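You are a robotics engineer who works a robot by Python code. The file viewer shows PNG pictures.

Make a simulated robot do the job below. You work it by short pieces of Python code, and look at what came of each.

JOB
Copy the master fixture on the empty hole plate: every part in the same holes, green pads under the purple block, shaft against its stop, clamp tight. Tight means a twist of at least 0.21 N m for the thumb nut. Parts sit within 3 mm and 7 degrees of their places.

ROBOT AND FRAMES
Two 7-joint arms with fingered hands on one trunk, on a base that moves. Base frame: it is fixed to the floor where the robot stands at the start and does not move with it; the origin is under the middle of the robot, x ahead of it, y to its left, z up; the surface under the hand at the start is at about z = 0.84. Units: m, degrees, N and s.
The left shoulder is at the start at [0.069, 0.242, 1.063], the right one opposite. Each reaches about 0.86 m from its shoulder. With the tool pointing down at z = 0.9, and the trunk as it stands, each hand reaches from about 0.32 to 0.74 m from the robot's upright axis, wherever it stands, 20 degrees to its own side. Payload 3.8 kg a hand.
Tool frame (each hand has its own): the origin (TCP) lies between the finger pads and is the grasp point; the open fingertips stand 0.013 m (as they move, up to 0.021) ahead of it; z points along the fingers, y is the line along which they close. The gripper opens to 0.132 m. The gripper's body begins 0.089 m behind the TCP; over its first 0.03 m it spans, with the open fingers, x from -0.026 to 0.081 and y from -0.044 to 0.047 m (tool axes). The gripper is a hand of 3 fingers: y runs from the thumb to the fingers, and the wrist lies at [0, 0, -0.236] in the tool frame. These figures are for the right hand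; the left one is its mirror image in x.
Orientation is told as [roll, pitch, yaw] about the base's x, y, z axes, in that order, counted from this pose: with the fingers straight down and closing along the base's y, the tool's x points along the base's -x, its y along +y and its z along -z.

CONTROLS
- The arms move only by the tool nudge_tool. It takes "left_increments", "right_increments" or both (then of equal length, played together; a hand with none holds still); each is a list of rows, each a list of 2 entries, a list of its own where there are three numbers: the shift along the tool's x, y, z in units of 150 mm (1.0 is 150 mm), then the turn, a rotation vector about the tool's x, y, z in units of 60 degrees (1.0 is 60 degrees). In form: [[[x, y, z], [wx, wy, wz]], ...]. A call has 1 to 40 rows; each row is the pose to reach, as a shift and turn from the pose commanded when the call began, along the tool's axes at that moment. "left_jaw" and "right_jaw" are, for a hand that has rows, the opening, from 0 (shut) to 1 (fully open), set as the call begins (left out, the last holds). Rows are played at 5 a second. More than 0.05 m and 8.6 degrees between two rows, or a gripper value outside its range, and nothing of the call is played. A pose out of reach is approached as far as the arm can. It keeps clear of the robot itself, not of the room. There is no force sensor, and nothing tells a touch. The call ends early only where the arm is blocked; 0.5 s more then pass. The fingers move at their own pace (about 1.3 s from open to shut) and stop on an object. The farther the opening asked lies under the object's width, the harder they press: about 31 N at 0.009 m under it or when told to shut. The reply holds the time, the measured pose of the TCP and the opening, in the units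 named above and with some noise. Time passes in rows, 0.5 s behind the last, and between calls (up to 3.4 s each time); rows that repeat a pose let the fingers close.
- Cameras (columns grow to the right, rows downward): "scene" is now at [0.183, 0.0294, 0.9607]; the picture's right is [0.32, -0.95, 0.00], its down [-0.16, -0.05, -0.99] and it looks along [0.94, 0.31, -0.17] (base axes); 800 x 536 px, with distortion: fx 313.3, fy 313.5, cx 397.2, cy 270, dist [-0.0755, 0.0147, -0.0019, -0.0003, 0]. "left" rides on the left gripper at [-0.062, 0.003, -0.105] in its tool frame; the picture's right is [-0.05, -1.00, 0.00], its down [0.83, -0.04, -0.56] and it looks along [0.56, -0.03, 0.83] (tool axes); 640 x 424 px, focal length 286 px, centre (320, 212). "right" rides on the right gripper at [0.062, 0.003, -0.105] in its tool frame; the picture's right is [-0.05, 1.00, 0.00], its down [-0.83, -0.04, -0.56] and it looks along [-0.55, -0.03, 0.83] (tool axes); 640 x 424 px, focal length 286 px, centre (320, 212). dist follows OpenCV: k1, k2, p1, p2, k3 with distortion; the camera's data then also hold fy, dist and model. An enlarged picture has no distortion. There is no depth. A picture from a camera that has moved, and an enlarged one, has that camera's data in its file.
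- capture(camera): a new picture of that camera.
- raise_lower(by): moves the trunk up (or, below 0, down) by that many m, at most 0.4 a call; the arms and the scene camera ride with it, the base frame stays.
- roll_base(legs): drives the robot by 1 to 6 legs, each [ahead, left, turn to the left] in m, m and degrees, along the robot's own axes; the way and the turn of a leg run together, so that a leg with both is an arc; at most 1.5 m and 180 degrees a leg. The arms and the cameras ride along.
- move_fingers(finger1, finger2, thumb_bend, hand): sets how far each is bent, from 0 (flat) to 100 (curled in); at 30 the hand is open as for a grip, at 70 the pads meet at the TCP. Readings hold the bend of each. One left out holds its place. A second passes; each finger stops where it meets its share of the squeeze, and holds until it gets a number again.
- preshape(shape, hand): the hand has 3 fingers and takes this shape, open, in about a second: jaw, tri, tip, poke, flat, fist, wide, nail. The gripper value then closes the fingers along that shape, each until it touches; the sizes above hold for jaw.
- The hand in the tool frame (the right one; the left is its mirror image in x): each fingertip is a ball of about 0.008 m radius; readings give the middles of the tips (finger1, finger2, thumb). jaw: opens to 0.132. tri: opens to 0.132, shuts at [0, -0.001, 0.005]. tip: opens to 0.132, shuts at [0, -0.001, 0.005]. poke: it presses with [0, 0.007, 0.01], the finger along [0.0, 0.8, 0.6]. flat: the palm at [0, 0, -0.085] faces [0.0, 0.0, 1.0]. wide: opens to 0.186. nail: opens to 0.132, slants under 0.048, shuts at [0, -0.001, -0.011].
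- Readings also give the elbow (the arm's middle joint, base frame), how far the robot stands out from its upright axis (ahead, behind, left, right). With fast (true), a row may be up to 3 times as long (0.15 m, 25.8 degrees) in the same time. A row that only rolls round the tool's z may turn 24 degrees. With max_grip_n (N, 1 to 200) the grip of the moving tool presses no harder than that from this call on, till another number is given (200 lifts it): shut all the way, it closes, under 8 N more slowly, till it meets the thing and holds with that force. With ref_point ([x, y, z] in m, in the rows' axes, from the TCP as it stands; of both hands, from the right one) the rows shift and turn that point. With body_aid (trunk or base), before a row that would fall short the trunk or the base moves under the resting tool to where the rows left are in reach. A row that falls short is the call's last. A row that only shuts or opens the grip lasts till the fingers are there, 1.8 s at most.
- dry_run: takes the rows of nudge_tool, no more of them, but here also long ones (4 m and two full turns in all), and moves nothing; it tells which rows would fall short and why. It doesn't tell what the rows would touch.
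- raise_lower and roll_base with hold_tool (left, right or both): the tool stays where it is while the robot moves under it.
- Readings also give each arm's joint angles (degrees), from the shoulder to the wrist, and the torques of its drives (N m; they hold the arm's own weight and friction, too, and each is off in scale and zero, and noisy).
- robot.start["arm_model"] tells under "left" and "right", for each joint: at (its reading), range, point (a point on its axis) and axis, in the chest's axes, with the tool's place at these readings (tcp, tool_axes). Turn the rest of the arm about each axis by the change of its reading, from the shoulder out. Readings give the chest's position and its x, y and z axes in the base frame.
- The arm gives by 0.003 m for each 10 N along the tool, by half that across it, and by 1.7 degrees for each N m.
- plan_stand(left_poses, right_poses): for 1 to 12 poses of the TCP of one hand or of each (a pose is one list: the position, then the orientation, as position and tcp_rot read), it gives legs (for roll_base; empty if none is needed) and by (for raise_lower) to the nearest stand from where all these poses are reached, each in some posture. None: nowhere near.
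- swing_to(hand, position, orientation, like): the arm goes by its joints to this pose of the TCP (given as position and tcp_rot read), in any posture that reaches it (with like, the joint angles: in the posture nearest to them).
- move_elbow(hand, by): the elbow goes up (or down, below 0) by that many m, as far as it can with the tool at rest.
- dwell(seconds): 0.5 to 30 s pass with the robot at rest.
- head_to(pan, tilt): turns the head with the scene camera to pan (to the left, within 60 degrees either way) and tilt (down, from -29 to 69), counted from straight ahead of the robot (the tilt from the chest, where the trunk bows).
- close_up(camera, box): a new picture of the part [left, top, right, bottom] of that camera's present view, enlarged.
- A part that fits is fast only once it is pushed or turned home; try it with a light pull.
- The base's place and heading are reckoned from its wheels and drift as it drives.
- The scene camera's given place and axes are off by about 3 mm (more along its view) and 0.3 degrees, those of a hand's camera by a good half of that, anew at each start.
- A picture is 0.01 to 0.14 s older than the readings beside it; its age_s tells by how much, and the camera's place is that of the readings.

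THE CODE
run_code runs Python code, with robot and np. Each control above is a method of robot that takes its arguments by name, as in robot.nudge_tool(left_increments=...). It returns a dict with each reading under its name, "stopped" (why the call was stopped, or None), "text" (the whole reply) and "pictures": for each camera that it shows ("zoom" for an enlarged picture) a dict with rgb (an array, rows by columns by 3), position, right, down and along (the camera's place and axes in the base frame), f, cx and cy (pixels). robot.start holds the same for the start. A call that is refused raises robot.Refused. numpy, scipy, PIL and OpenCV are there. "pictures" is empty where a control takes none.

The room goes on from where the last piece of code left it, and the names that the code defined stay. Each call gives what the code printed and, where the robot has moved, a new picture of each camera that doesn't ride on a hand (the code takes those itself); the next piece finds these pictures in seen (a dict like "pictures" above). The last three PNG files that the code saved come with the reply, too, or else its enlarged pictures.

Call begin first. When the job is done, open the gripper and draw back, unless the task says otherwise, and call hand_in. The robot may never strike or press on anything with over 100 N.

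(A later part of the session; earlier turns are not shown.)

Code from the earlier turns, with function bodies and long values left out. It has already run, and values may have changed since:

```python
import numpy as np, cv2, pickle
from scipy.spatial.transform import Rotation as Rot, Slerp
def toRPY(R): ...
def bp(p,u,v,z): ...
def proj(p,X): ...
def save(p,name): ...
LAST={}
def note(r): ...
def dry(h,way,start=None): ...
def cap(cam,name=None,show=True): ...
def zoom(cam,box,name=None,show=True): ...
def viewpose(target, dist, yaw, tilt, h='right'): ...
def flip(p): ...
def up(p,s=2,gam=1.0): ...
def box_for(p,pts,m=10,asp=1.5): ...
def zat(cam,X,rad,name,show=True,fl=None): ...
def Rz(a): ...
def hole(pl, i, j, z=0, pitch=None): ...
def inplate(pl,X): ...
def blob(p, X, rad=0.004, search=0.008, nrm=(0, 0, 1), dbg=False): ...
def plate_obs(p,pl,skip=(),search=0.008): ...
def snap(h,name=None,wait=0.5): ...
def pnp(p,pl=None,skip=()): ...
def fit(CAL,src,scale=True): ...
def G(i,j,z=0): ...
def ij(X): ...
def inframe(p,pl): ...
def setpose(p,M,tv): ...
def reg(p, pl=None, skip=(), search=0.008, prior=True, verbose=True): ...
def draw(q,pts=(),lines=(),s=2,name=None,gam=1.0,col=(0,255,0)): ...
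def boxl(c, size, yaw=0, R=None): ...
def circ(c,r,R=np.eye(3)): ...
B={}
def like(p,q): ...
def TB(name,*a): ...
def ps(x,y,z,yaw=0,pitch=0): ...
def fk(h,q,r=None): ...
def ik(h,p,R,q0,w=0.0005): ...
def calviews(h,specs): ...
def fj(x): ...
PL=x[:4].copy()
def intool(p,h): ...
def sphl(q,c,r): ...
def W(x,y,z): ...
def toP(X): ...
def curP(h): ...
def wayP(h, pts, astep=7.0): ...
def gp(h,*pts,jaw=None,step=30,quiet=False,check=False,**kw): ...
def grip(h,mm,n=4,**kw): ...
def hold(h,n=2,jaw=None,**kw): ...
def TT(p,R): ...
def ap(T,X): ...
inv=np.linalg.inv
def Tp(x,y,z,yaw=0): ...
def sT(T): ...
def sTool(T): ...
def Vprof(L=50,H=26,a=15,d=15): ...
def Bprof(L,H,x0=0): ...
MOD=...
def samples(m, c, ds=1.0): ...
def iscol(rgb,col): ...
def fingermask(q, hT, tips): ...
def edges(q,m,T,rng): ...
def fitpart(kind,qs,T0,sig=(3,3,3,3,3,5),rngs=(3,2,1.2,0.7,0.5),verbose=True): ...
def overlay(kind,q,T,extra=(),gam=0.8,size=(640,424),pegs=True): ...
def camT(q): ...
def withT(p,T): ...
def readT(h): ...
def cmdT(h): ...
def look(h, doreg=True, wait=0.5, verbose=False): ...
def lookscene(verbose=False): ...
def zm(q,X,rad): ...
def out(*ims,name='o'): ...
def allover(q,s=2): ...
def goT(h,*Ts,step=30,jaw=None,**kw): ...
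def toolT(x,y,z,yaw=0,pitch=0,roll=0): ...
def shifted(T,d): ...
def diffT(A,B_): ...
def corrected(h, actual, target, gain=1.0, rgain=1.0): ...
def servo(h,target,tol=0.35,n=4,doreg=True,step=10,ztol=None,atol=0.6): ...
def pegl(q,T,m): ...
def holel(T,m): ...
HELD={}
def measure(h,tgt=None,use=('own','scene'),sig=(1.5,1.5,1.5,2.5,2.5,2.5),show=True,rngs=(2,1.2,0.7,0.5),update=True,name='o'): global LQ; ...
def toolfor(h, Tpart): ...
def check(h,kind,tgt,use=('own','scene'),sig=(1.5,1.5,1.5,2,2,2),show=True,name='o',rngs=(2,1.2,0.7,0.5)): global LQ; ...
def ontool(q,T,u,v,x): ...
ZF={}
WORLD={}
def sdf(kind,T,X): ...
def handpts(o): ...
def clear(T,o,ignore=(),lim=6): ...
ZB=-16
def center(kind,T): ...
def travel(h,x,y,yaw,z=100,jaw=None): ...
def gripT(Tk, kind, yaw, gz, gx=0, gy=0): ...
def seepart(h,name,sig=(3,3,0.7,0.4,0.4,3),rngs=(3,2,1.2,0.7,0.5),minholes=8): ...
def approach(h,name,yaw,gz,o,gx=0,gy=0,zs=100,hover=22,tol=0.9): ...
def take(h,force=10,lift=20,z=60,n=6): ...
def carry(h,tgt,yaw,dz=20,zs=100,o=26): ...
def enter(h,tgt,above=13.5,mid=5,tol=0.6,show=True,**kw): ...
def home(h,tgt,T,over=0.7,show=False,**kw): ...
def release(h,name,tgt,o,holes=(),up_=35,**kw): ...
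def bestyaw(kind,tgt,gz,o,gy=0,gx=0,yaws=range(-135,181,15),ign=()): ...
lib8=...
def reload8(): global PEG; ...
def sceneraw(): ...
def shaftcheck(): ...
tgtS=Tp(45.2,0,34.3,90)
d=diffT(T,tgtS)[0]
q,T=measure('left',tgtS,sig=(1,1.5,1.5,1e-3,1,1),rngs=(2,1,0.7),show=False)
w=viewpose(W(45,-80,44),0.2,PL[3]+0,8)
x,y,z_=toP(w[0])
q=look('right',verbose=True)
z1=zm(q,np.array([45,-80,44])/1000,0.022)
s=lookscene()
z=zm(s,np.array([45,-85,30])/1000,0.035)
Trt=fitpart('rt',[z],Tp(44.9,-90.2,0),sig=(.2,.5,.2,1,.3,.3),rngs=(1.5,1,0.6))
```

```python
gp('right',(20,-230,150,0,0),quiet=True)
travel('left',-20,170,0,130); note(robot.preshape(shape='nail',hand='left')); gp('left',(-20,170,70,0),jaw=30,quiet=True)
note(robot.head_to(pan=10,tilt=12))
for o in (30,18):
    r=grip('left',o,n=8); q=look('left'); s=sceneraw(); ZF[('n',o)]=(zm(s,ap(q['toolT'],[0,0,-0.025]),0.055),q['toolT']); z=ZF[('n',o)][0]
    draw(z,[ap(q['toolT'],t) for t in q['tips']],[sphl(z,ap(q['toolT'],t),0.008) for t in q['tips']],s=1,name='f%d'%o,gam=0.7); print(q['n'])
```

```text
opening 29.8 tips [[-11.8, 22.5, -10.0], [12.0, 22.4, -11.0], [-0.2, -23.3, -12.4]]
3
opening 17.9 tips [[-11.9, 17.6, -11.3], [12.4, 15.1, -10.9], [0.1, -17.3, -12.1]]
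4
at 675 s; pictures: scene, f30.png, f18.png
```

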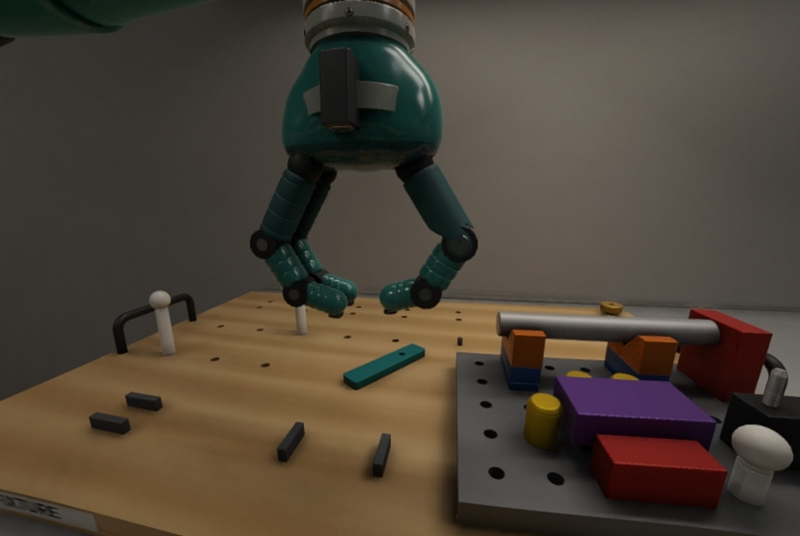

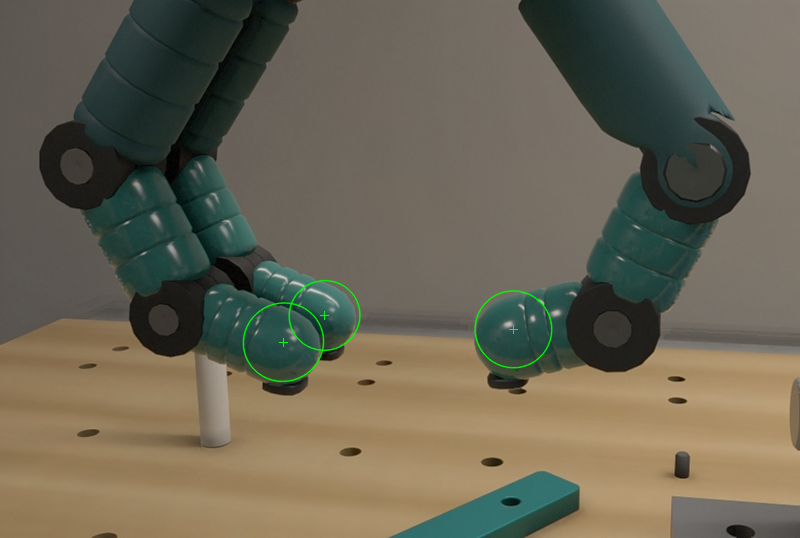

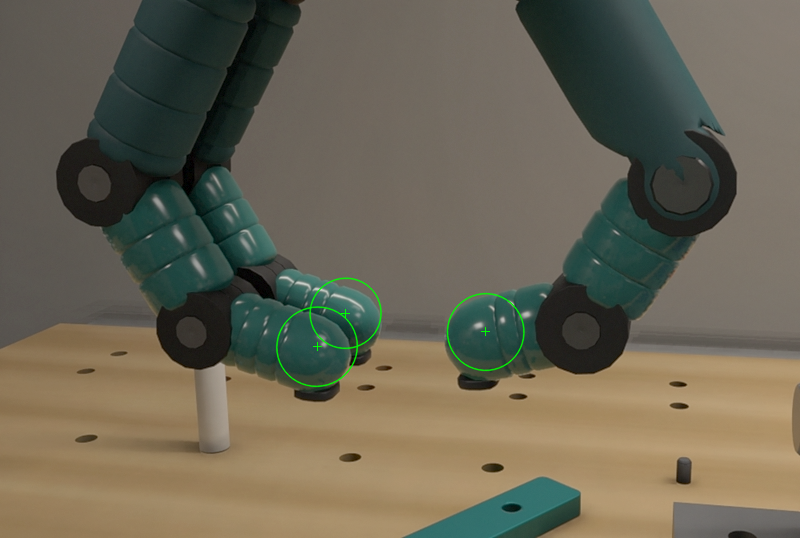

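```python
for o,pts in ((30,[(162,316,22),(76,166,22.5),(611,328,10.5),(692,173,12),(285,393,12),(505,388,0)]),(18,[(187,329,22),(94,183,22.5),(581,330,10.5),(680,188,12),(316,400,12),(477,389,0)])):
    print(o,[ontool(*ZF[('n',o)],*a).round(1)[1:].tolist() for a in pts])
handpts_jaw=handpts
def handpts_nail(o):
    k=(o-30)/2;P_=[];R_=[]
    for x,ch,nail in ((12,[(22.5+k,-10.7,8),(44+k,-15,9.3),(61+.7*k,-44,10.5),(33,-85,11)],(22.5+k,-2.3)),(-12,[(22.5+k,-10.7,8),(44+k,-15,9.3),(61+.7*k,-44,10.5),(33,-85,11)],(22.5+k,-2.3)),(0,[(-23.3-k,-12.3,8.3),(-44-k,-13,9.6),(-61-.5*k,-44,11),(-32,-85,11)],(-23-k,-2.8))):
        ch=np.array(ch)
        for a,b in zip(ch[:-1],ch[1:]):
            for u in np.linspace(0,1,10): c=a+(b-a)*u;P_.append([x,c[0],c[1]]);R_.append(c[2])
        for dx in(-4.5,0,4.5): P_.append([x+dx,*nail]);R_.append(2.3)
    return np.array(P_)/1000,np.array(R_)
handpts=handpts_nail
tgt=Tp(-30,-60,32,90)
for gx in (2,0,-2,-4,-6,-8): print(gx,[clear(gripT(tgt,'strap',0,0,gx),o,['strap'],lim=8) for o in (18,27)])
print(clear(gripT(WORLD['strap'][1],'strap',0,0,-3),32,['strap','board'],lim=15))
```

```text
30 [[43.0, -18.3], [58.2, -47.6], [-44.1, -16.7], [-58.2, -47.2], [22.6, 0.2], [-21.7, 0.7]]
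18 [[38.0, -16.1], [54.9, -44.5], [-38.2, -16.4], [-55.9, -44.7], [16.0, 0.9], [-15.5, 0.7]]
2 [{'blk': 3.9, 'stud': 6.1, 'ws': 5.7}, {'blk': 6.9, 'ws': 4.6}]
0 [{'blk': 3.9, 'stud': 6.0, 'ws': 7.1}, {'blk': 6.9, 'ws': 6.1}]
-2 [{'blk': 3.9, 'stud': 6.1}, {'blk': 6.9, 'ws': 7.7}]
-4 [{'rt': 6.8, 'blk': 3.9, 'stud': 6.5}, {'rt': 6.2, 'blk': 6.9}]
-6 [{'rt': 4.9, 'blk': 3.9, 'stud': 6.6}, {'rt': 4.3, 'blk': 6.9}]
-8 [{'rt': 3.0, 'blk': 3.9, 'stud': 6.0}, {'rt': 2.3, 'blk': 6.9}]
{'plate': -4.0}
at 675 s; pictures: none, as the robot has not moved
```

```python
for gx in (20,25,30): print(gx,clear(gripT(WORLD['strap'][1],'strap',0,0,gx),32,['strap','board'],lim=15))
MOD['strap']['prims']=[('prism',Bprof(89.6,7.8,20),19.8)]
Tg=gripT(WORLD['strap'][1],'strap',0,0,28); x,y,z=Tg[:3,3]*1000
gp('left',(-20,170,90,0),(x,y,90,150),(x,y,15,150),jaw=30,check=True,step=15); hold('left',3)
def fingermask(q,hT,tips):
    m=np.zeros(q['rgb'].shape[:2],np.uint8)
    for k,t in enumerate(tips):
        t=np.array(t);s=1 if k<2 else -1
        if t[2]<-0.004: chain=[(t,0.0092),(t+[0,s*0.021,-0.004],0.011),(t+[0,s*0.036,-0.033],0.012),(t+[0,s*0.012,-0.07],0.012)]
        else: chain=[(t,0.0088),(t+[0,s*0.016,-0.015],0.0108),(t+[0,s*0.030,-0.045],0.012),(t+[0,s*0.018,-0.07],0.011)]
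        for (a,ra),(b,rb) in zip(chain[:-1],chain[1:]):
            for u in np.linspace(0,1,8):
                X=ap(hT,a+(b-a)*u);r=ra+(rb-ra)*u;dd=(X-q['position'])@q['along']
                if dd<0.03: continue
                cv2.fillConvexPoly(m,np.round(np.clip(proj(q,sphl(q,X,r)),-5000,5000)).astype(np.int32),1)
    return m
q,z1,T=seepart('left','strap',sig=(3,3,.4,.4,.4,4),rngs=(4,3,2,1.2,0.7,0.5)); print(q['n'])
z2=zm(sceneraw(),ap(T,[.02,0,.01]),0.04)
out(overlay('strap',z1,T,[ap(T,circ([0,0,.008],.0035))]),overlay('strap',z2,T,[ap(T,circ([0,0,.008],.0035))]))
```

```text
20 {'plate': 6.1}
25 {'plate': 8.2}
30 {'plate': 10.5}
left cmd [ 58.8 177.   15.  150.    0.    0. ] read [ 60.1 176.9  16.3] [ -0.2   0.  149.6] open 28.7 q [110  52 -83 106 -85  81 137]
fit xyz [ 84.39 162.39 -16.05] rot [ -0.16  -0.11 143.88] n [328] med res [0.03] sd [0.08 0.06 0.17 0.24 0.24 0.04]
0
at 683 s; pictures: scene, o.png
```

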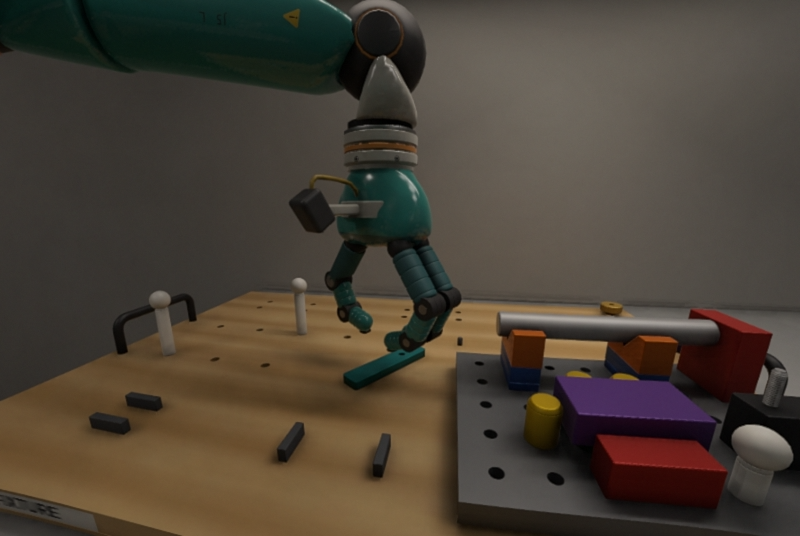

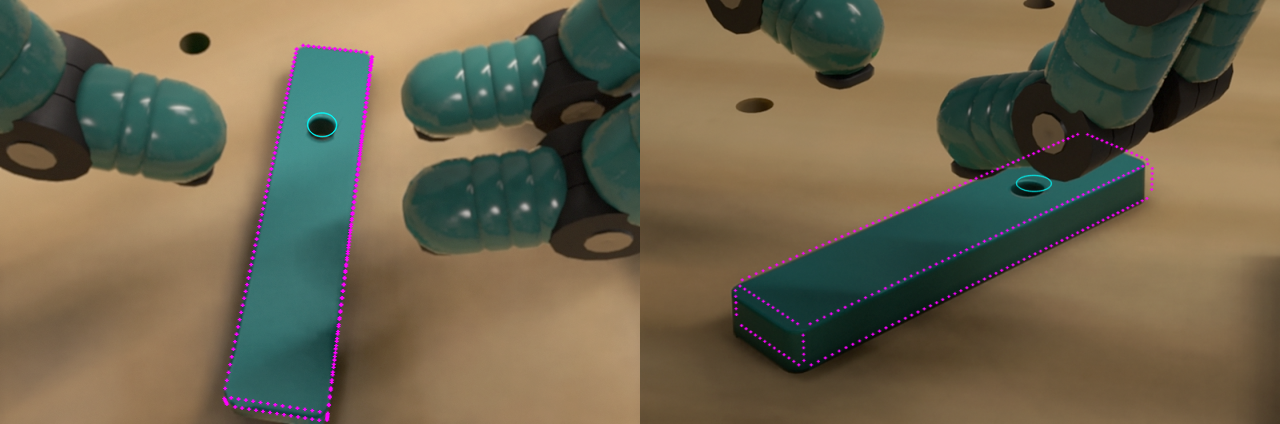

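```python
flat=lambda T:TT(np.r_[T[:2,3],ZB/1000],Rz(Rot.from_matrix(T[:3,:3]).as_euler('xyz',degrees=True)[2]))
WORLD['strap']=('strap',flat(T)); Tg=gripT(flat(T),'strap',0,0,27); print(clear(Tg,32,['strap','board'],lim=15))
goT('left',corrected('left',q['toolT'],shifted(Tg,[0,0,10])),step=8)
q,z1,T=seepart('left','strap'); goT('left',corrected('left',q['toolT'],gripT(T,'strap',0,-0.8,27)),step=2)
q,z1,T=seepart('left','strap'); print(diffT(q['toolT'],gripT(T,'strap',0,0,27)))
IH=inv(q['toolT'])@T; z2=zm(sceneraw(),ap(T,[.02,0,.01]),0.035); ims=[overlay('strap',z1,T),overlay('strap',z2,T)]
grip('left',0,n=8,max_grip_n=6)
goT('left',shifted(cmdT('left'),[0,0,8]),step=4); HELD['left']=('strap',IH)
q,T=measure('left',use=('own',),show=False); print(sT(IH),sT(HELD['left'][1])); z2=zm(sceneraw(),ap(T,[.02,0,.005]),0.035)
out(*ims,overlay('strap',LQ[0],T),overlay('strap',z2,T))
```

```text
{'plate': 12.4}
fit xyz [ 83.92 162.03 -16.89] rot [  0.02  -0.12 143.96] n [219] med res [0.04] sd [0.1  0.08 0.22 0.4  0.31 0.05]
fit xyz [ 84.3  161.73 -16.23] rot [ -0.03  -0.46 143.81] n [233] med res [0.03] sd [0.08 0.06 0.12 0.38 0.18 0.05]
(array([-0.9754, -1.3198, -0.4605]), array([0.0589, 0.0808, 0.1681]))
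opening 15.1 tips [[-11.7, 14.9, -10.5], [12.3, 15.6, -11.0], [0.0, -17.9, -12.6]]
holes 0   pred xyz [ 84.4  162.52  -8.23] rot [ -0.03  -0.46 143.81]
fit xyz [ 85.16 162.39 -12.39] rot [  3.99   0.47 143.39] n [165] med res [0.05] sd [0.24 0.13 0.39 1.71 0.33 0.06]
xyz [27.01 -1.56 -0.51] rot [ 179.97    0.36 -179.83] xyz [27.7  -1.91  3.66] rot [-176.01   -0.57 -179.41]
at 690 s; pictures: scene, o.png
```

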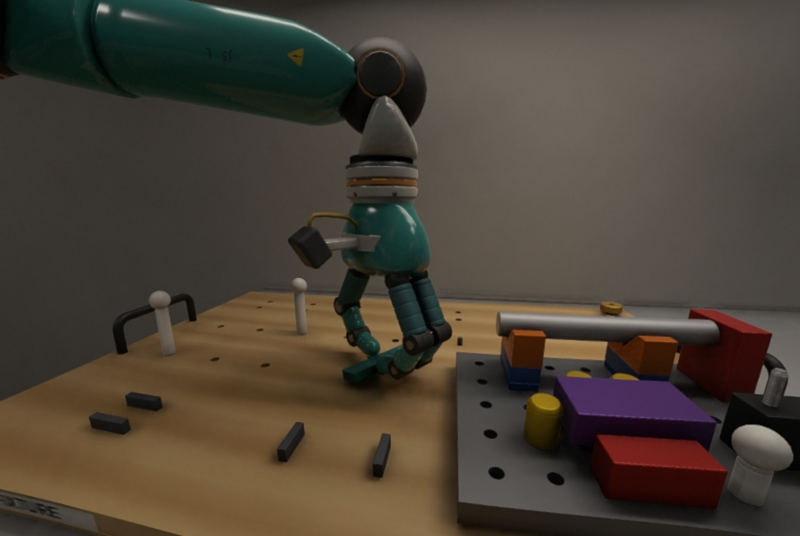

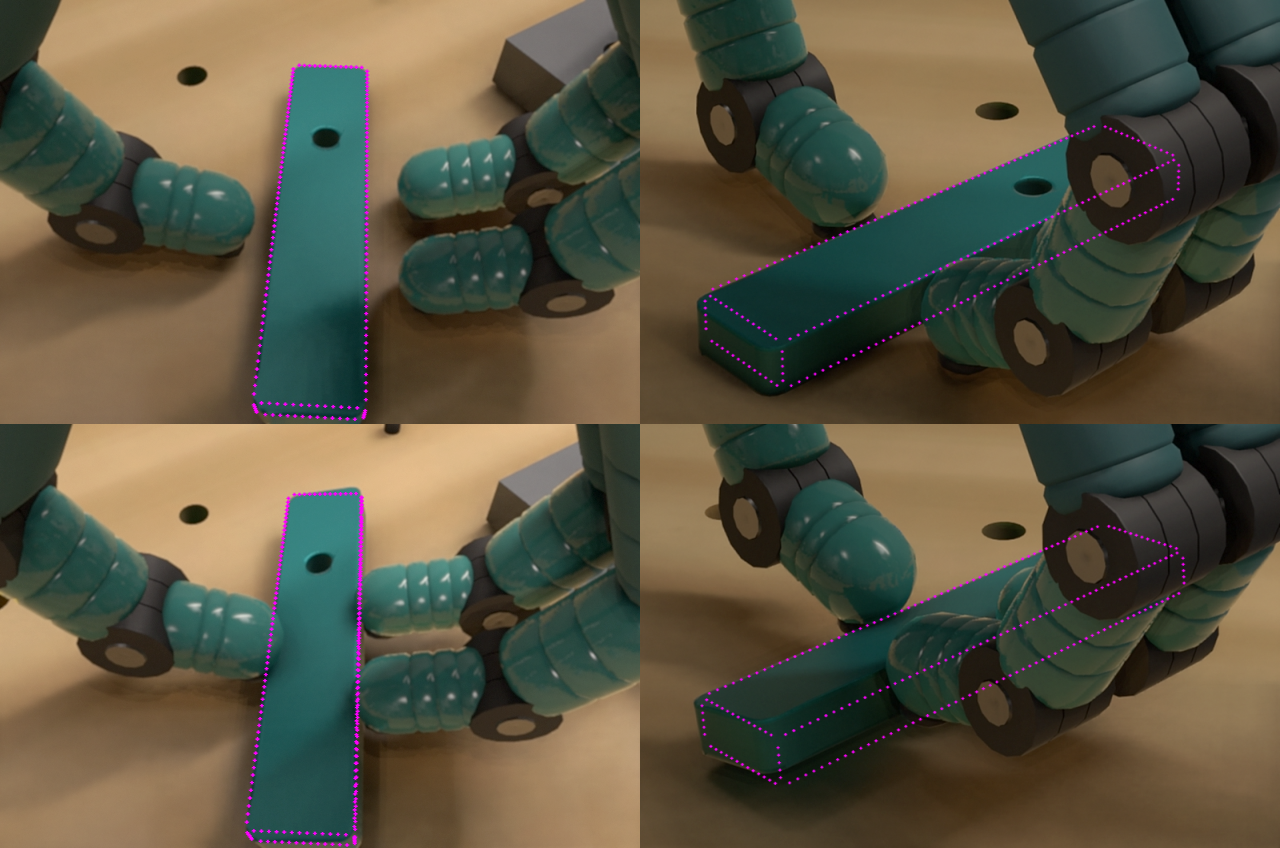

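```python
goT('left',shifted(cmdT('left'),[0,0,-6.5]),step=2); grip('left',30,n=6); HELD.pop('left')
goT('left',shifted(cmdT('left'),[0,0,5]),step=3)
q,z1,T=seepart('left','strap',rngs=(4,3,2,1.2,0.7,0.5)); WORLD['strap']=('strap',flat(T))
def rolled(T,a): return T@TT(np.zeros(3),Rot.from_euler('x',a,degrees=True).as_matrix())
Tg=rolled(gripT(T,'strap',0,0,22),-3); print('thumb z',ap(Tg,[0,-.018,-.012])[2]*1000,'finger z',ap(Tg,[0,.018,-.011])[2]*1000,clear(Tg,32,['strap','board'],lim=15))
goT('left',corrected('left',q['toolT'],shifted(Tg,[0,0,-2.5])),step=2)
q,z1,T=seepart('left','strap'); print(diffT(q['toolT'],rolled(gripT(T,'strap',0,0,22),-3)))
print('ball heights',[round((ap(inv(T)@q['toolT'],t))[2]*1000,1) for t in q['tips']],q['tips'])
z2=zm(sceneraw(),ap(T,[.02,0,.01]),0.03); out(overlay('strap',z1,T),overlay('strap',z2,T))
```

```text
opening 28.1 tips [[-12.6, 23.3, -9.6], [11.9, 22.8, -9.9], [-0.4, -24.8, -12.3]]
fit xyz [ 84.81 162.66 -15.96] rot [  0.01   0.   143.49] n [225] med res [0.06] sd [0.1  0.08 0.17 0.38 0.24 0.06]
thumb z -4.918216353584432 finger z -4.032751463593028 {'plate': 12.4}
fit xyz [ 84.22 162.29 -15.42] rot [  0.02   0.06 143.6 ] n [216] med res [0.03] sd [0.09 0.08 0.2  0.4  0.29 0.05]
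(array([ 1.4402, -0.8411, -1.3684]), array([ 0.301 , -0.0971,  0.1765]))
ball heights [np.float64(9.4), np.float64(9.6), np.float64(9.2)] [[-0.0126, 0.0233, -0.0096], [0.0119, 0.0228, -0.0099], [0.0, -0.0236, -0.0117]]
at 697 s; pictures: scene, o.png
```

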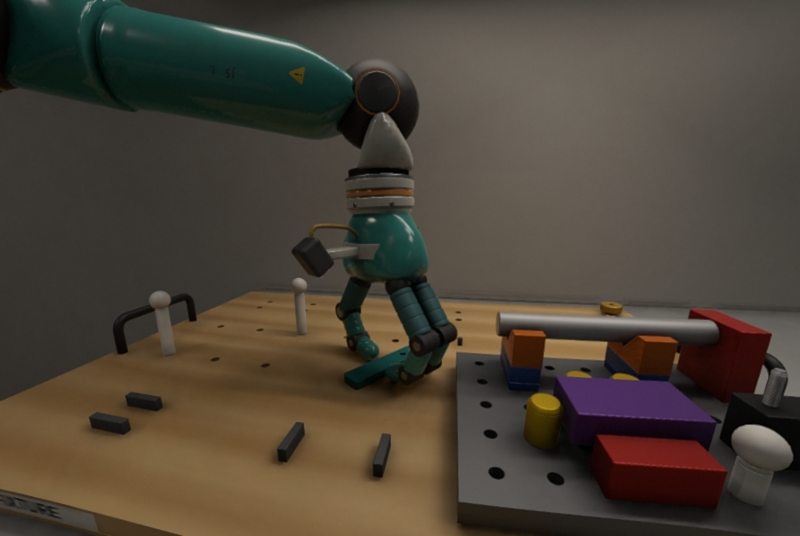

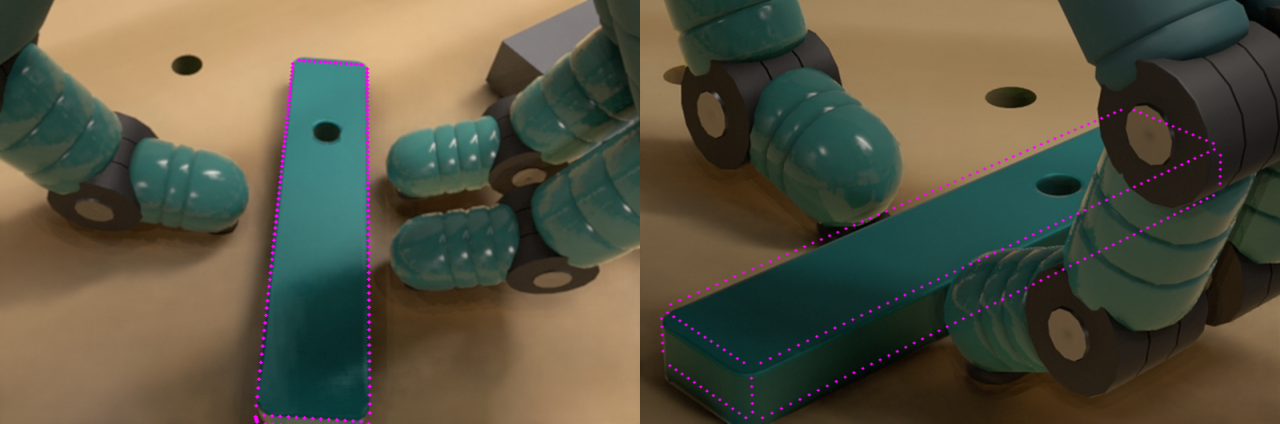

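```python
IH=inv(q['toolT'])@T
grip('left',0,n=8,max_grip_n=6)
goT('left',shifted(cmdT('left'),[0,0,9]),step=4); HELD['left']=('strap',IH)
q,T=measure('left',use=('own',),show=False,sig=(1.5,1.5,2,8,2,2)); print(sT(IH),sT(HELD['left'][1])); z2=zm(sceneraw(),ap(T,[.02,0,.005]),0.035)
out(overlay('strap',LQ[0],T),overlay('strap',z2,T))
print('rests',[(bp(B['b2'],*uv,-0.0065)*1000).round(1) for uv in ((455,780),(583,754),(590,818))],[(bp(B['b1'],*uv,-0.0065)*1000).round(1) for uv in ((167,773),(163,838),(304,745),(302,808))])
```

```text
opening 15.6 tips [[-11.8, 13.5, -11.2], [12.3, 14.9, -10.6], [0.2, -19.1, -11.8]]
holes 0   pred xyz [ 83.11 162.58  -9.12] rot [  0.22   0.06 143.4 ]
fit xyz [ 85.17 164.23  -9.56] rot [  0.8    1.79 143.16] n [172] med res [0.04] sd [0.13 0.14 0.16 1.26 0.24 0.06]
xyz [20.34  0.31 -1.39] rot [ 177.32   -0.15 -179.82] xyz [21.01 -2.27 -1.08] rot [ 177.89   -1.87 -179.48]
rests [array([-31.6, 212.5,  -6.5]), array([-32. , 154.4,  -6.5]), array([-57. , 155. ,  -6.5])] [array([-31.9, 215.4,  -6.5]), array([-57.5, 215.2,  -6.5]), array([-31.7, 154.7,  -6.5]), array([-57.1, 155.6,  -6.5])]
at 701 s; pictures: scene, o.png
```

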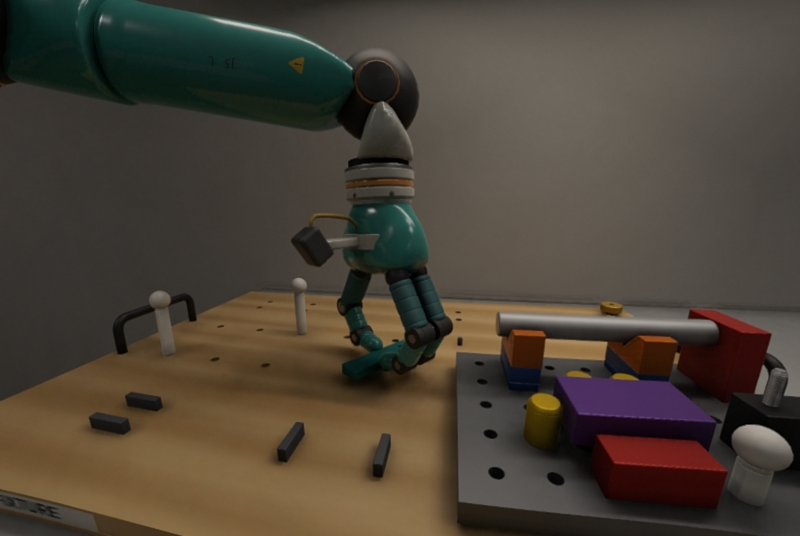

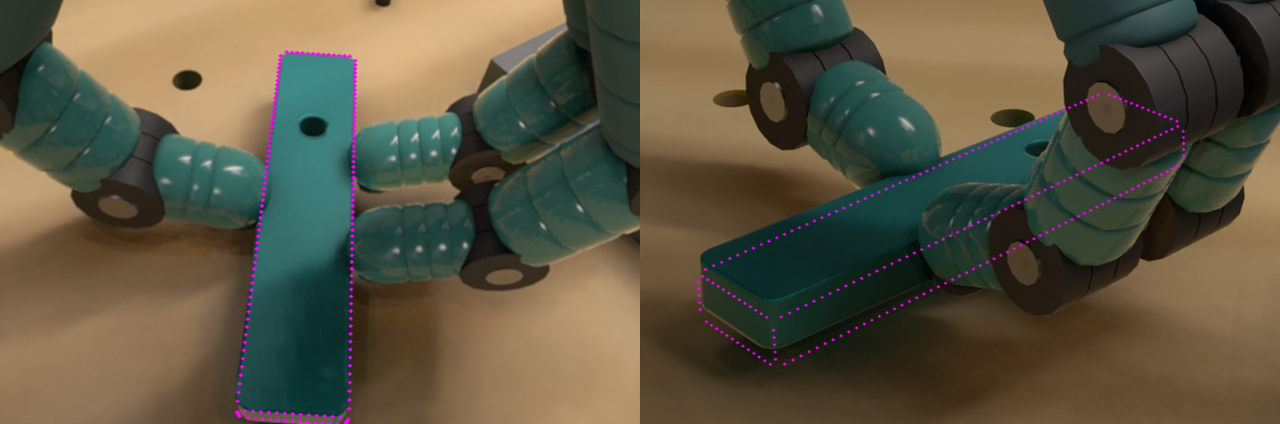

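```python
HELD['left']=('strap',TT(np.array([20.6,-2.2,-1.3])/1000,IH[:3,:3]))
goT('left',shifted(cmdT('left'),[0,0,14]),step=4)
tr=Tp(-45,175,-6,90)
goT('left',toolfor('left',Tp(40,178,7,125)),toolfor('left',shifted(tr,[0,0,13])),step=12)
q,T=measure('left',use=('own',),show=False,sig=(1.5,1.5,1.5,5,1,2))
goT('left',toolfor('left',shifted(tr,[0,0,2])),step=3)
q,T=measure('left',use=('own',),show=False,sig=(1.5,1.5,1.5,5,1,2)); z2=zm(sceneraw(),ap(T,[.02,0,.005]),0.035)
out(overlay('strap',LQ[0],T),overlay('strap',z2,T))
```

```text
holes 6   pred xyz [-44.07 175.89   7.71] rot [ 0.16  0.07 89.65]
fit xyz [-43.86 175.67   8.53] rot [ 2.09  0.34 89.62] n [172] med res [0.03] sd [0.15 0.11 0.16 1.21 0.21 0.05]
holes 6   pred xyz [-44.24 175.4   -3.1 ] rot [ 0.29  0.03 89.69]
fit xyz [-44.14 174.91  -3.9 ] rot [-0.63  1.04 89.9 ] n [172] med res [0.08] sd [0.16 0.12 0.18 1.22 0.25 0.07]
at 707 s; pictures: scene, o.png
```

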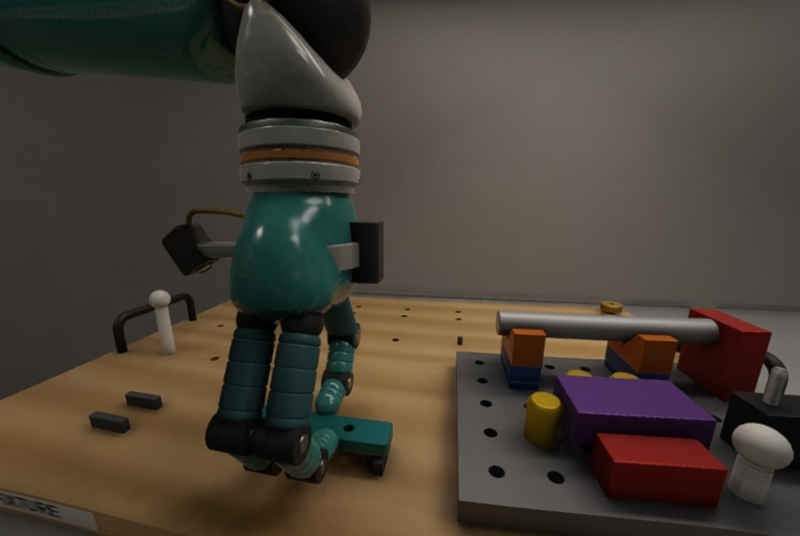

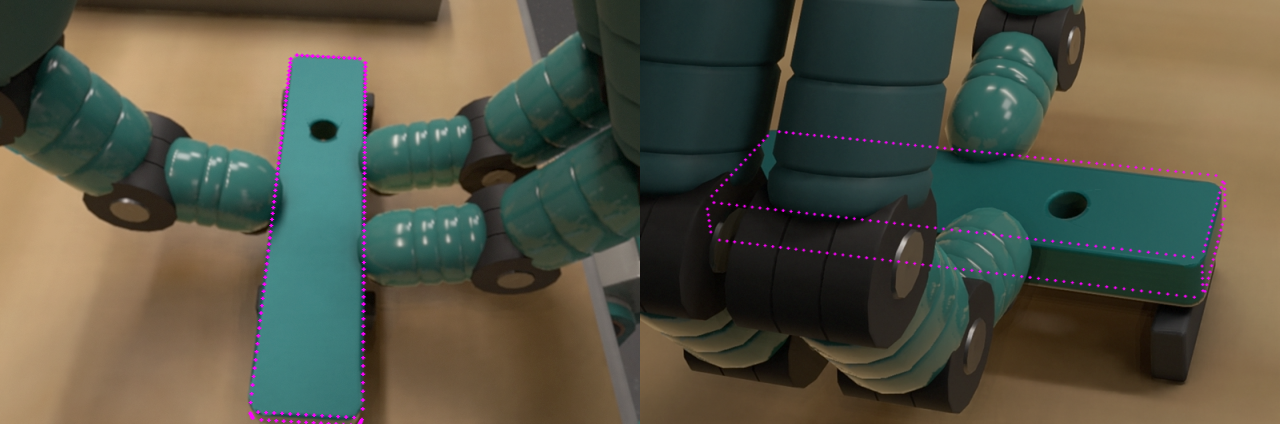

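```python
goT('left',shifted(cmdT('left'),[0,0,-2.3]),step=1.2); grip('left',32,n=6); HELD.pop('left')
goT('left',shifted(cmdT('left'),[0,0,40]),step=6); c=curP('left'); gp('left',(c[0],c[1]+20,100,90),quiet=True)
note(robot.preshape(shape='jaw',hand='left')); handpts=handpts_jaw; grip('left',32,n=8)
WORLD['strap']=('strap',Tp(-44.2,175,-6,90)); MOD['rest']=dict(prims=[('prism',Bprof(26,10),6)]); WORLD['r1']=('rest',Tp(-44.5,155,ZB)); WORLD['r2']=('rest',Tp(-44.5,215,ZB))
for yaw in (0,180):
  for gx in (5,8,12,16):
    print(yaw,gx,clear(gripT(WORLD['strap'][1],'strap',yaw,10,gx),30,['strap'],lim=6),[clear(gripT(tgt,'strap',yaw,10,gx),o,['strap'],lim=7) for o in (17,27)])
```

```text
opening 30.6 tips [[-12.1, 24.0, -12.2], [12.0, 24.0, -10.7], [-0.2, -25.2, -11.7]]
opening 31.2 tips [[-11.9, 24.0, 5.1], [12.0, 24.0, 4.9], [0.3, -25.0, 3.2]]
0 5 {'board': 2.9} [{'blk': -0.4, 'stud': 6.9, 'ws': 2.9}, {'blk': 3.8, 'ws': -0.8}]
0 8 {'board': 2.9} [{'blk': -0.4, 'stud': 6.0, 'ws': 1.3}, {'blk': 3.8, 'ws': -2.9}]
0 12 {'board': 2.9} [{'blk': -0.4, 'stud': 5.5, 'ws': -0.5}, {'blk': 3.8, 'ws': -4.6}]
0 16 {'board': 2.9} [{'blk': -0.4, 'stud': 6.0, 'ws': -1.4, 'pur': 6.0}, {'blk': 3.8, 'ws': -4.6, 'pur': 6.5}]
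180 5 {'board': 2.9} [{'blk': -0.4, 'stud': 6.9}, {'V1': 5.1, 'blk': 3.8}]
180 8 {'board': 2.9} [{'blk': -0.4, 'stud': 6.0}, {'V1': 4.9, 'blk': 3.8, 'ws': 5.8}]
180 12 {'board': 2.9} [{'blk': -0.4, 'stud': 5.5, 'ws': 3.4}, {'V1': 5.0, 'blk': 3.8, 'ws': 1.8}]
180 16 {'board': 2.9} [{'blk': -0.4, 'stud': 6.0, 'ws': 0.0, 'pur': 6.1}, {'V1': 5.0, 'blk': 3.8, 'ws': -2.1, 'pur': 6.3}]
at 718 s; pictures: scene
```

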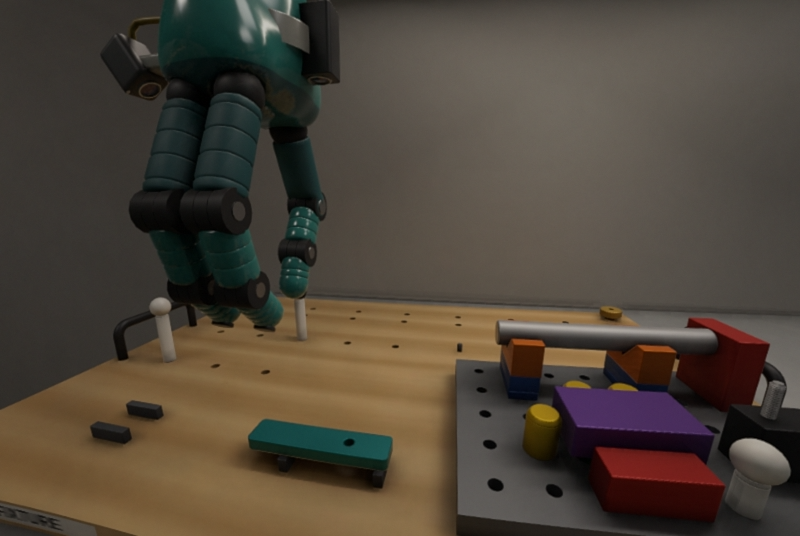

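```python
print(LAST['chest position'],LAST['trunk travel left (down, up)'])
approach('left','strap',-180,10,32,gx=6,zs=100,hover=22)
```

```text
[0.0824, 0.0105, 1.127] [-0.425, 0.057]
fit xyz [-45.39 175.84  -6.79] rot [-0.04  0.88 89.75] n [230] med res [0.03] sd [0.06 0.1  0.25 0.39 0.2  0.06]
fit xyz [-45.23 175.57  -6.  ] rot [-0.01 -0.74 89.73] n [216] med res [0.04] sd [0.06 0.12 0.24 0.39 0.18 0.06]
 grip err [1.  1.2 4.3] [-0.  -0.1  0.1] holes 0
fit xyz [-45.26 176.77  -6.19] rot [-0.03  0.58 89.72] n [230] med res [0.06] sd [0.05 0.11 0.23 0.38 0.18 0.06]
 grip err [-0.9 -2.3  0.1] [-0.  -0.1  0.2] holes 0
fit xyz [-45.01 176.12  -6.12] rot [-0.02  0.48 89.8 ] n [230] med res [0.06] sd [0.05 0.11 0.24 0.38 0.19 0.06]
 grip err [-0.1  0.3  0.1] [-0.  -0.1  0.2] holes 0
open 0.0312 q [ 95.  52. -70. 128. -94.  90. -84.]
at 730 s; pictures: scene, o.png
```

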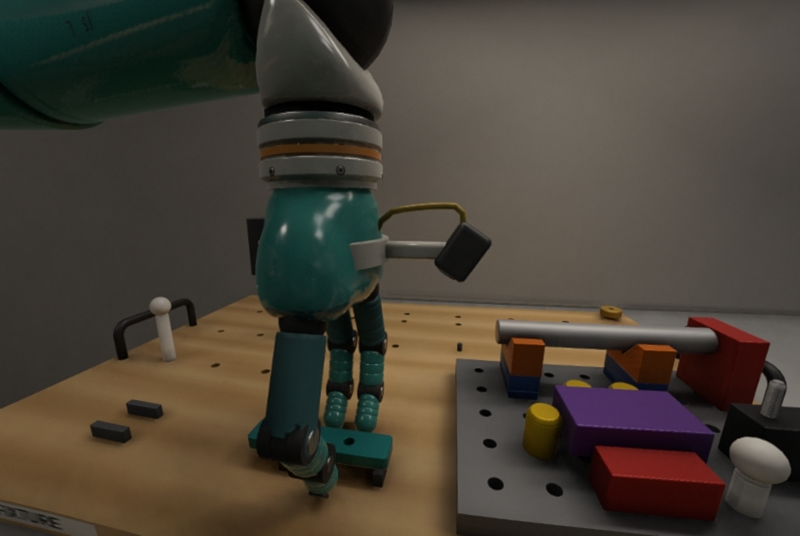

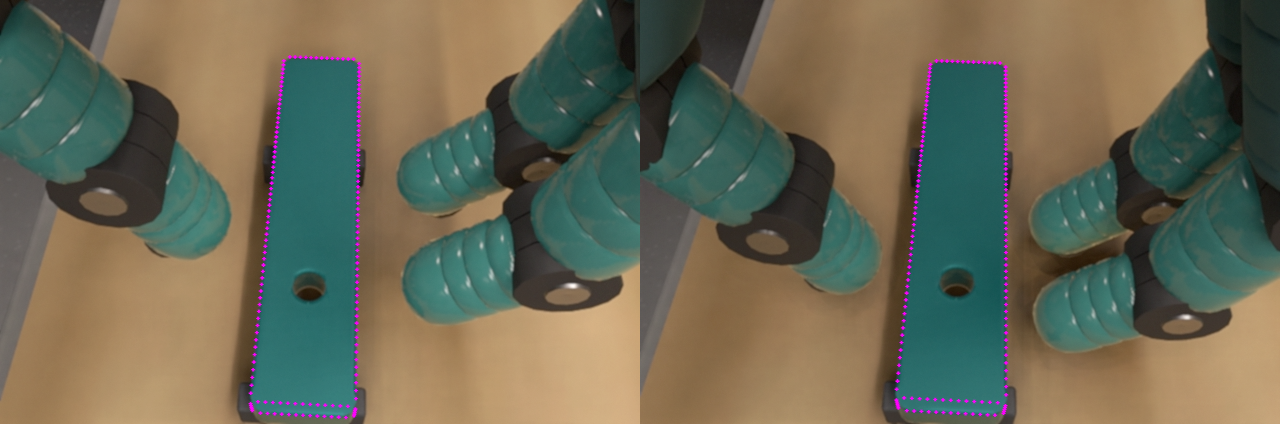

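```python
take('left',force=12,lift=15,z=90)
note(robot.head_to(pan=-25,tilt=18))
carry('left',tgt,-90,dz=32,o=27,zs=90)
q=look('left',verbose=True); s=lookscene(True); T0=q['toolT']@HELD['left'][1]; print(sT(T0))
z1=zm(q,ap(T0,[-.004,0,.004]),0.024); z2=zm(s,np.array([-30,-55,58])/1000,0.028)
L=lambda T:[ap(T,circ([0,0,.008],.0035)),circ([-.03,-.06,.053],.002),circ([-.03,-.06,.032],.003)]
out(overlay('strap',z1,T0,L(T0)),overlay('strap',z2,T0,L(T0)))
```

```text
opening 16.7 tips [[-12.2, 17.3, 5.0], [12.2, 15.8, 4.7], [-0.5, -15.8, 4.3]]
lifted, opening 16.7
clearance at seat {'V1': 5.1, 'blk': 3.8}
reg n 5 res mm med 0.03 max 0.05 shift [ 0.8  0.2 -0.4] [-0.04 -0.06 -0.2 ]
reg n 9 res mm med 0.02 max 0.04 shift [-0.2  0.   0. ] [-0.01 -0.    0.  ]
xyz [-29.94 -59.03  64.71] rot [ 0.06 -0.04 89.8 ]
at 740 s; pictures: scene, o.png
```

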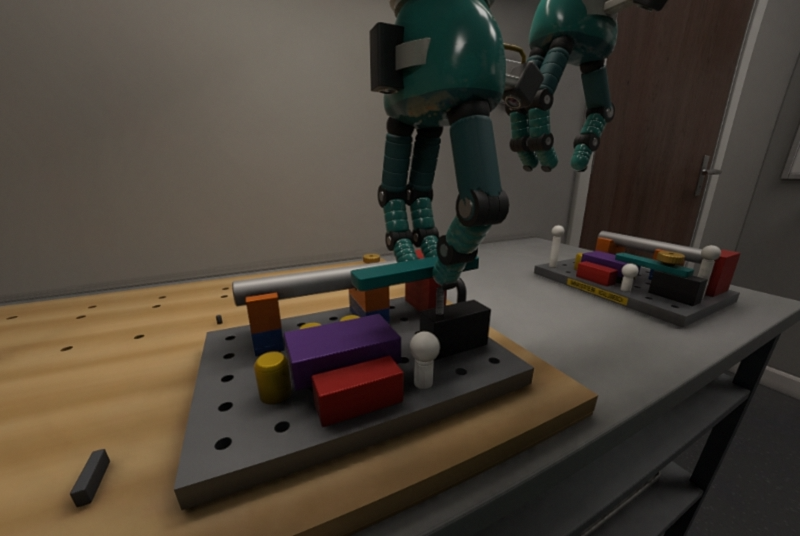

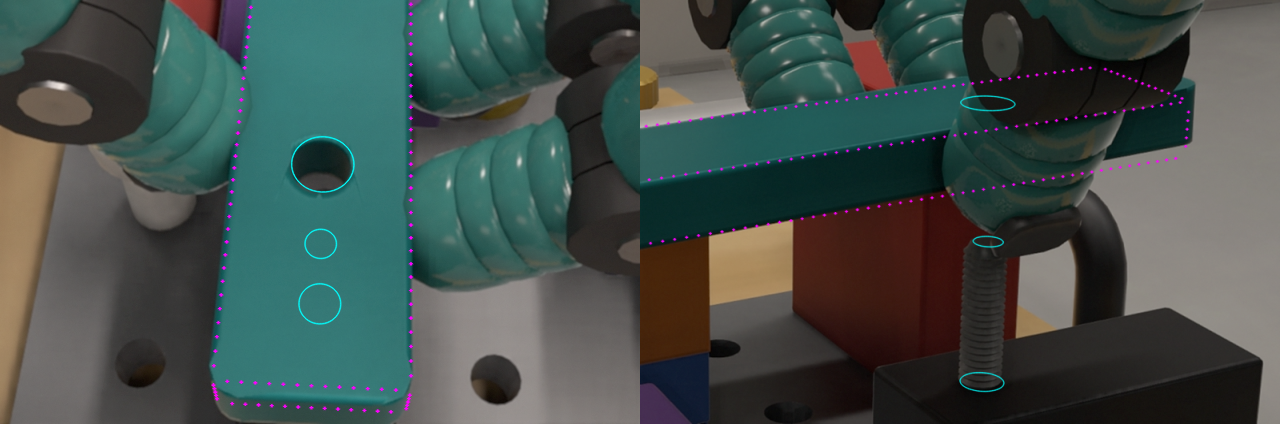

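```python
lib8=lib8.replace("        elif pr[0]=='ring':","""        elif pr[0]=='seg':
            if pr[3] is None or any(np.dot(n,c-pr[1])>0 for n in pr[3]): seg(pr[1],pr[2],0.5)
        elif pr[0]=='ring':""",1); reload8()
w=9.85; pr=[('ring',0,0,3.55,8)]
for sg in (-1,1):
    pr+=[('seg',(-21,sg*w,7.8),(61,sg*w,7.8),[(0,0,1),(0,sg,0)]),('seg',(-21,sg*w,0.2),(61,sg*w,0.2),[(0,sg,0)])]
pr+=[('seg',(-24.8,-6,7.8),(-24.8,6,7.8),None),('seg',(64.8,-6,7.8),(64.8,6,7.8),None),('seg',(-24.8,-6,0.2),(-24.8,6,0.2),[(-1,0,0)]),('seg',(64.8,-6,0.2),(64.8,6,0.2),[(1,0,0)])]
MOD['strapf']=dict(col='teal',prims=pr,pegs=[])
HELD['left']=('strapf',HELD['left'][1])
def mstrap(show=True,name='o'):
    q=look('left'); s=lookscene(); T0=q['toolT']@HELD['left'][1]
    z1=zm(q,ap(T0,[-.002,0,.004]),0.027); z2=zm(s,ap(T0,[.018,0,-.004]),0.036); z2['mask']=fingermask(z2,q['toolT'],q['tips'])
    print('holes',q['n'],s['n'],'pred',sT(T0)); T=fitpart('strapf',[z1,z2],T0,sig=(2,2,2,3,3,2),rngs=(2.5,1.5,1,0.6)); HELD['left']=('strapf',inv(q['toolT'])@T)
    if show: out(overlay('strapf',z1,T,L(T)[1:]),overlay('strapf',z2,T,L(T)[1:]),name=name)
    return q,T
q,T=mstrap(name='d1')
tgt=Tp(-30.1,-59.7,32,90)
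q=servo('left',toolfor('left',shifted(tgt,[0,0,24.5])),tol=0.5,n=4,step=4,ztol=1.2,atol=0.7)
q,T=mstrap()
```

```text
holes 5 9 pred xyz [-29.93 -59.06  64.71] rot [ 0.11 -0.04 89.78]
fit xyz [-30.18 -61.13  65.85] rot [-0.69  1.58 89.95] n [104, 127] med res [0.19, 0.04] sd [0.06 0.1  0.1  0.26 0.14 0.16]
 servo n 5 err [-0.22 -1.19  9.16] [-1.58 -0.71 -0.04]
 servo n 5 err [-0.11 -0.7   0.21] [ 0.   -0.12 -0.  ]
 servo n 5 err [0.37 0.36 0.26] [-0.05 -0.16  0.02]
holes 5 8 pred xyz [-29.78 -59.44  56.73] rot [-0.16  0.04 90.01]
fit xyz [-29.8  -58.82  56.61] rot [-0.34 -0.1  90.16] n [91, 127] med res [0.15, 0.06] sd [0.06 0.13 0.11 0.26 0.16 0.17]
at 744 s; pictures: scene, d1.png, o.png
```

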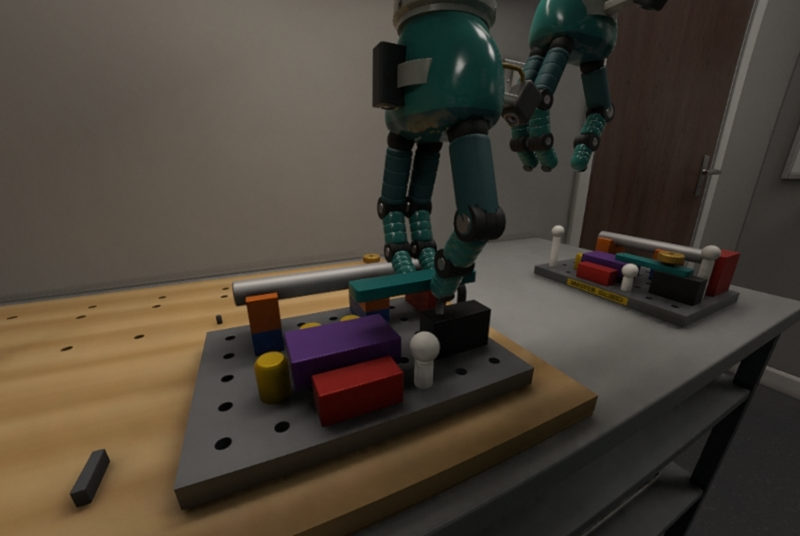

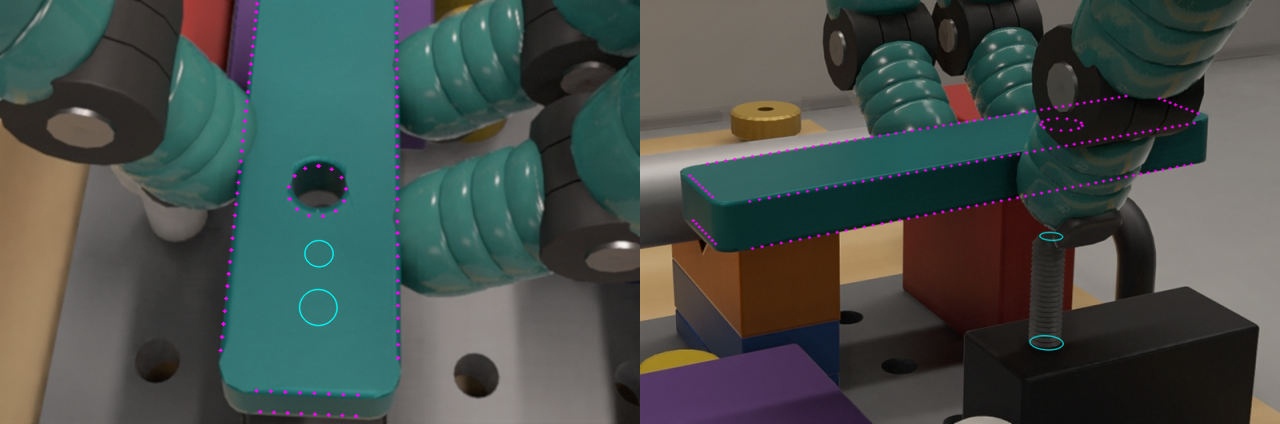

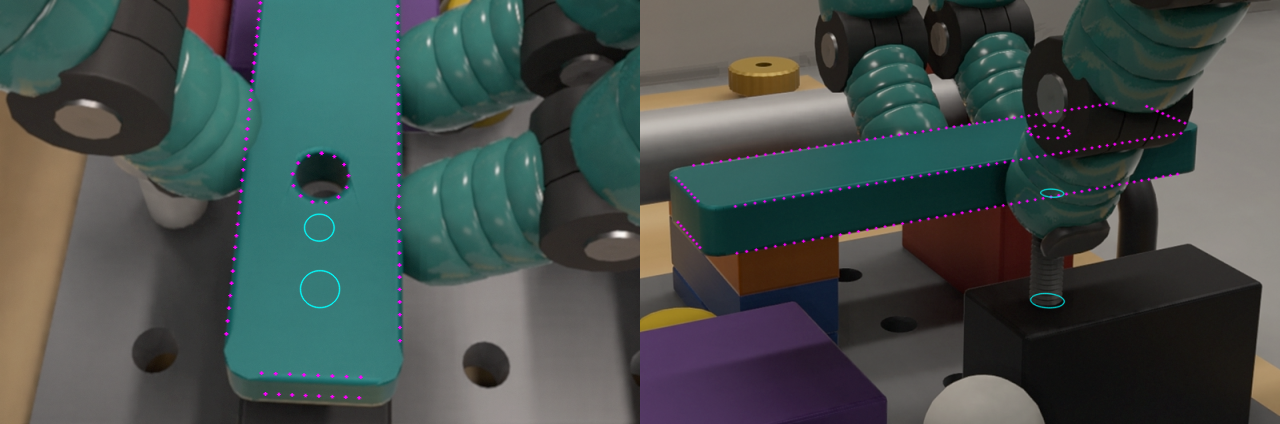

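```python
def holepos():
    q=look('left'); T0=q['toolT']@HELD['left'][1]; z1=zm(q,ap(T0,[0,0,.008]),0.011); return q,T0,z1
q,T0,z1=holepos()
draw(z1,[ap(T0,[0,0,.008])],[ap(T0,circ([0,0,.008],.0035)),ap(T0,circ([0,0,0],.0035))],s=1,name='d1',col=(255,0,255)); print(sT(T0))
```

```text
xyz [-29.86 -58.83  56.62] rot [-0.35 -0.1  90.15]
at 744 s; pictures: scene, d1.png
```

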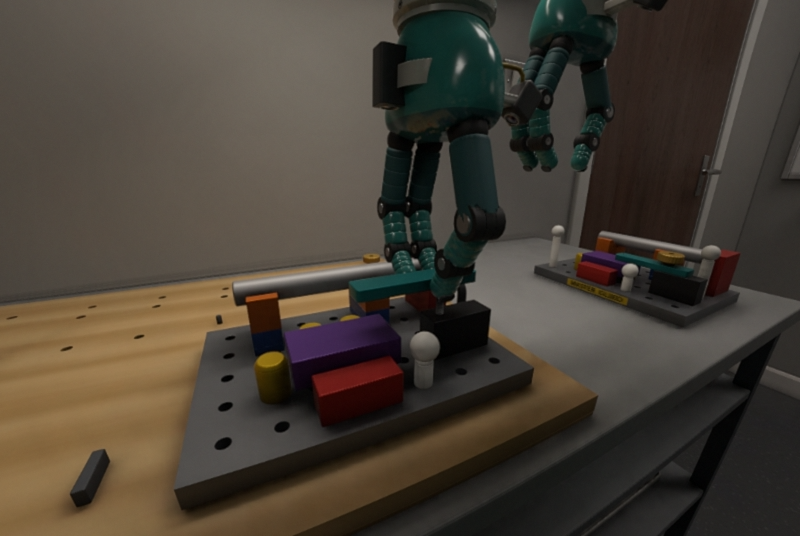

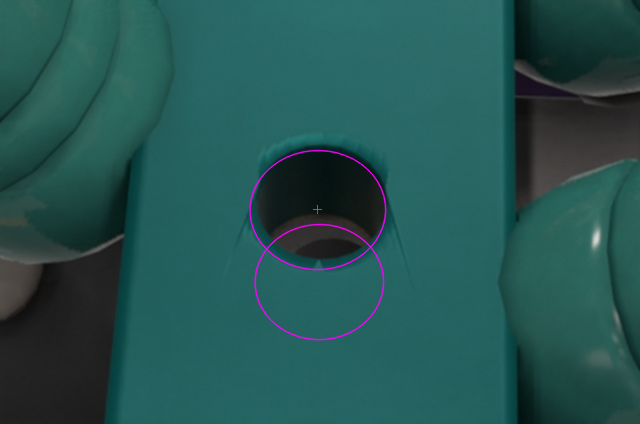

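```python
HELD['left']=('strapf',HELD['left'][1]@Tp(0.4,-0.15,0))
tgt=Tp(-30.1,-59.8,32,90)
q=servo('left',toolfor('left',shifted(tgt,[0,0,23.5])),tol=0.45,n=5,step=3,ztol=1.0,atol=0.7)
d=diffT(q['toolT']@HELD['left'][1],tgt)[0]; print(d); assert np.abs(d[:2]).max()<0.9
goT('left',shifted(cmdT('left'),[-0.4*d[0],-0.4*d[1],14-d[2]]),step=1.2)
IHs=HELD['left'][1]; q,T=mstrap(); print(sT(IHs),sT(HELD['left'][1]))
```

```text
servo n 5 err [0.33 1.36 1.14] [ 0.1  -0.35  0.15]
 servo n 5 err [-0.21 -0.06 -0.23] [ 0.05  0.33 -0.16]
[-0.2832 -0.0517 23.2647]
holes 4 8 pred xyz [-29.91 -59.21  45.52] rot [ 0.33  0.08 89.87]
fit xyz [-30.19 -60.16  45.17] rot [ 1.16 -0.22 89.97] n [104, 136] med res [0.07, 0.07] sd [0.05 0.11 0.11 0.23 0.16 0.14]
xyz [-7.39 -0.07  9.13] rot [179.14  -1.48  -0.14] xyz [-8.34 -0.34  9.47] rot [179.97  -1.19  -0.24]
at 748 s; pictures: scene, o.png
```

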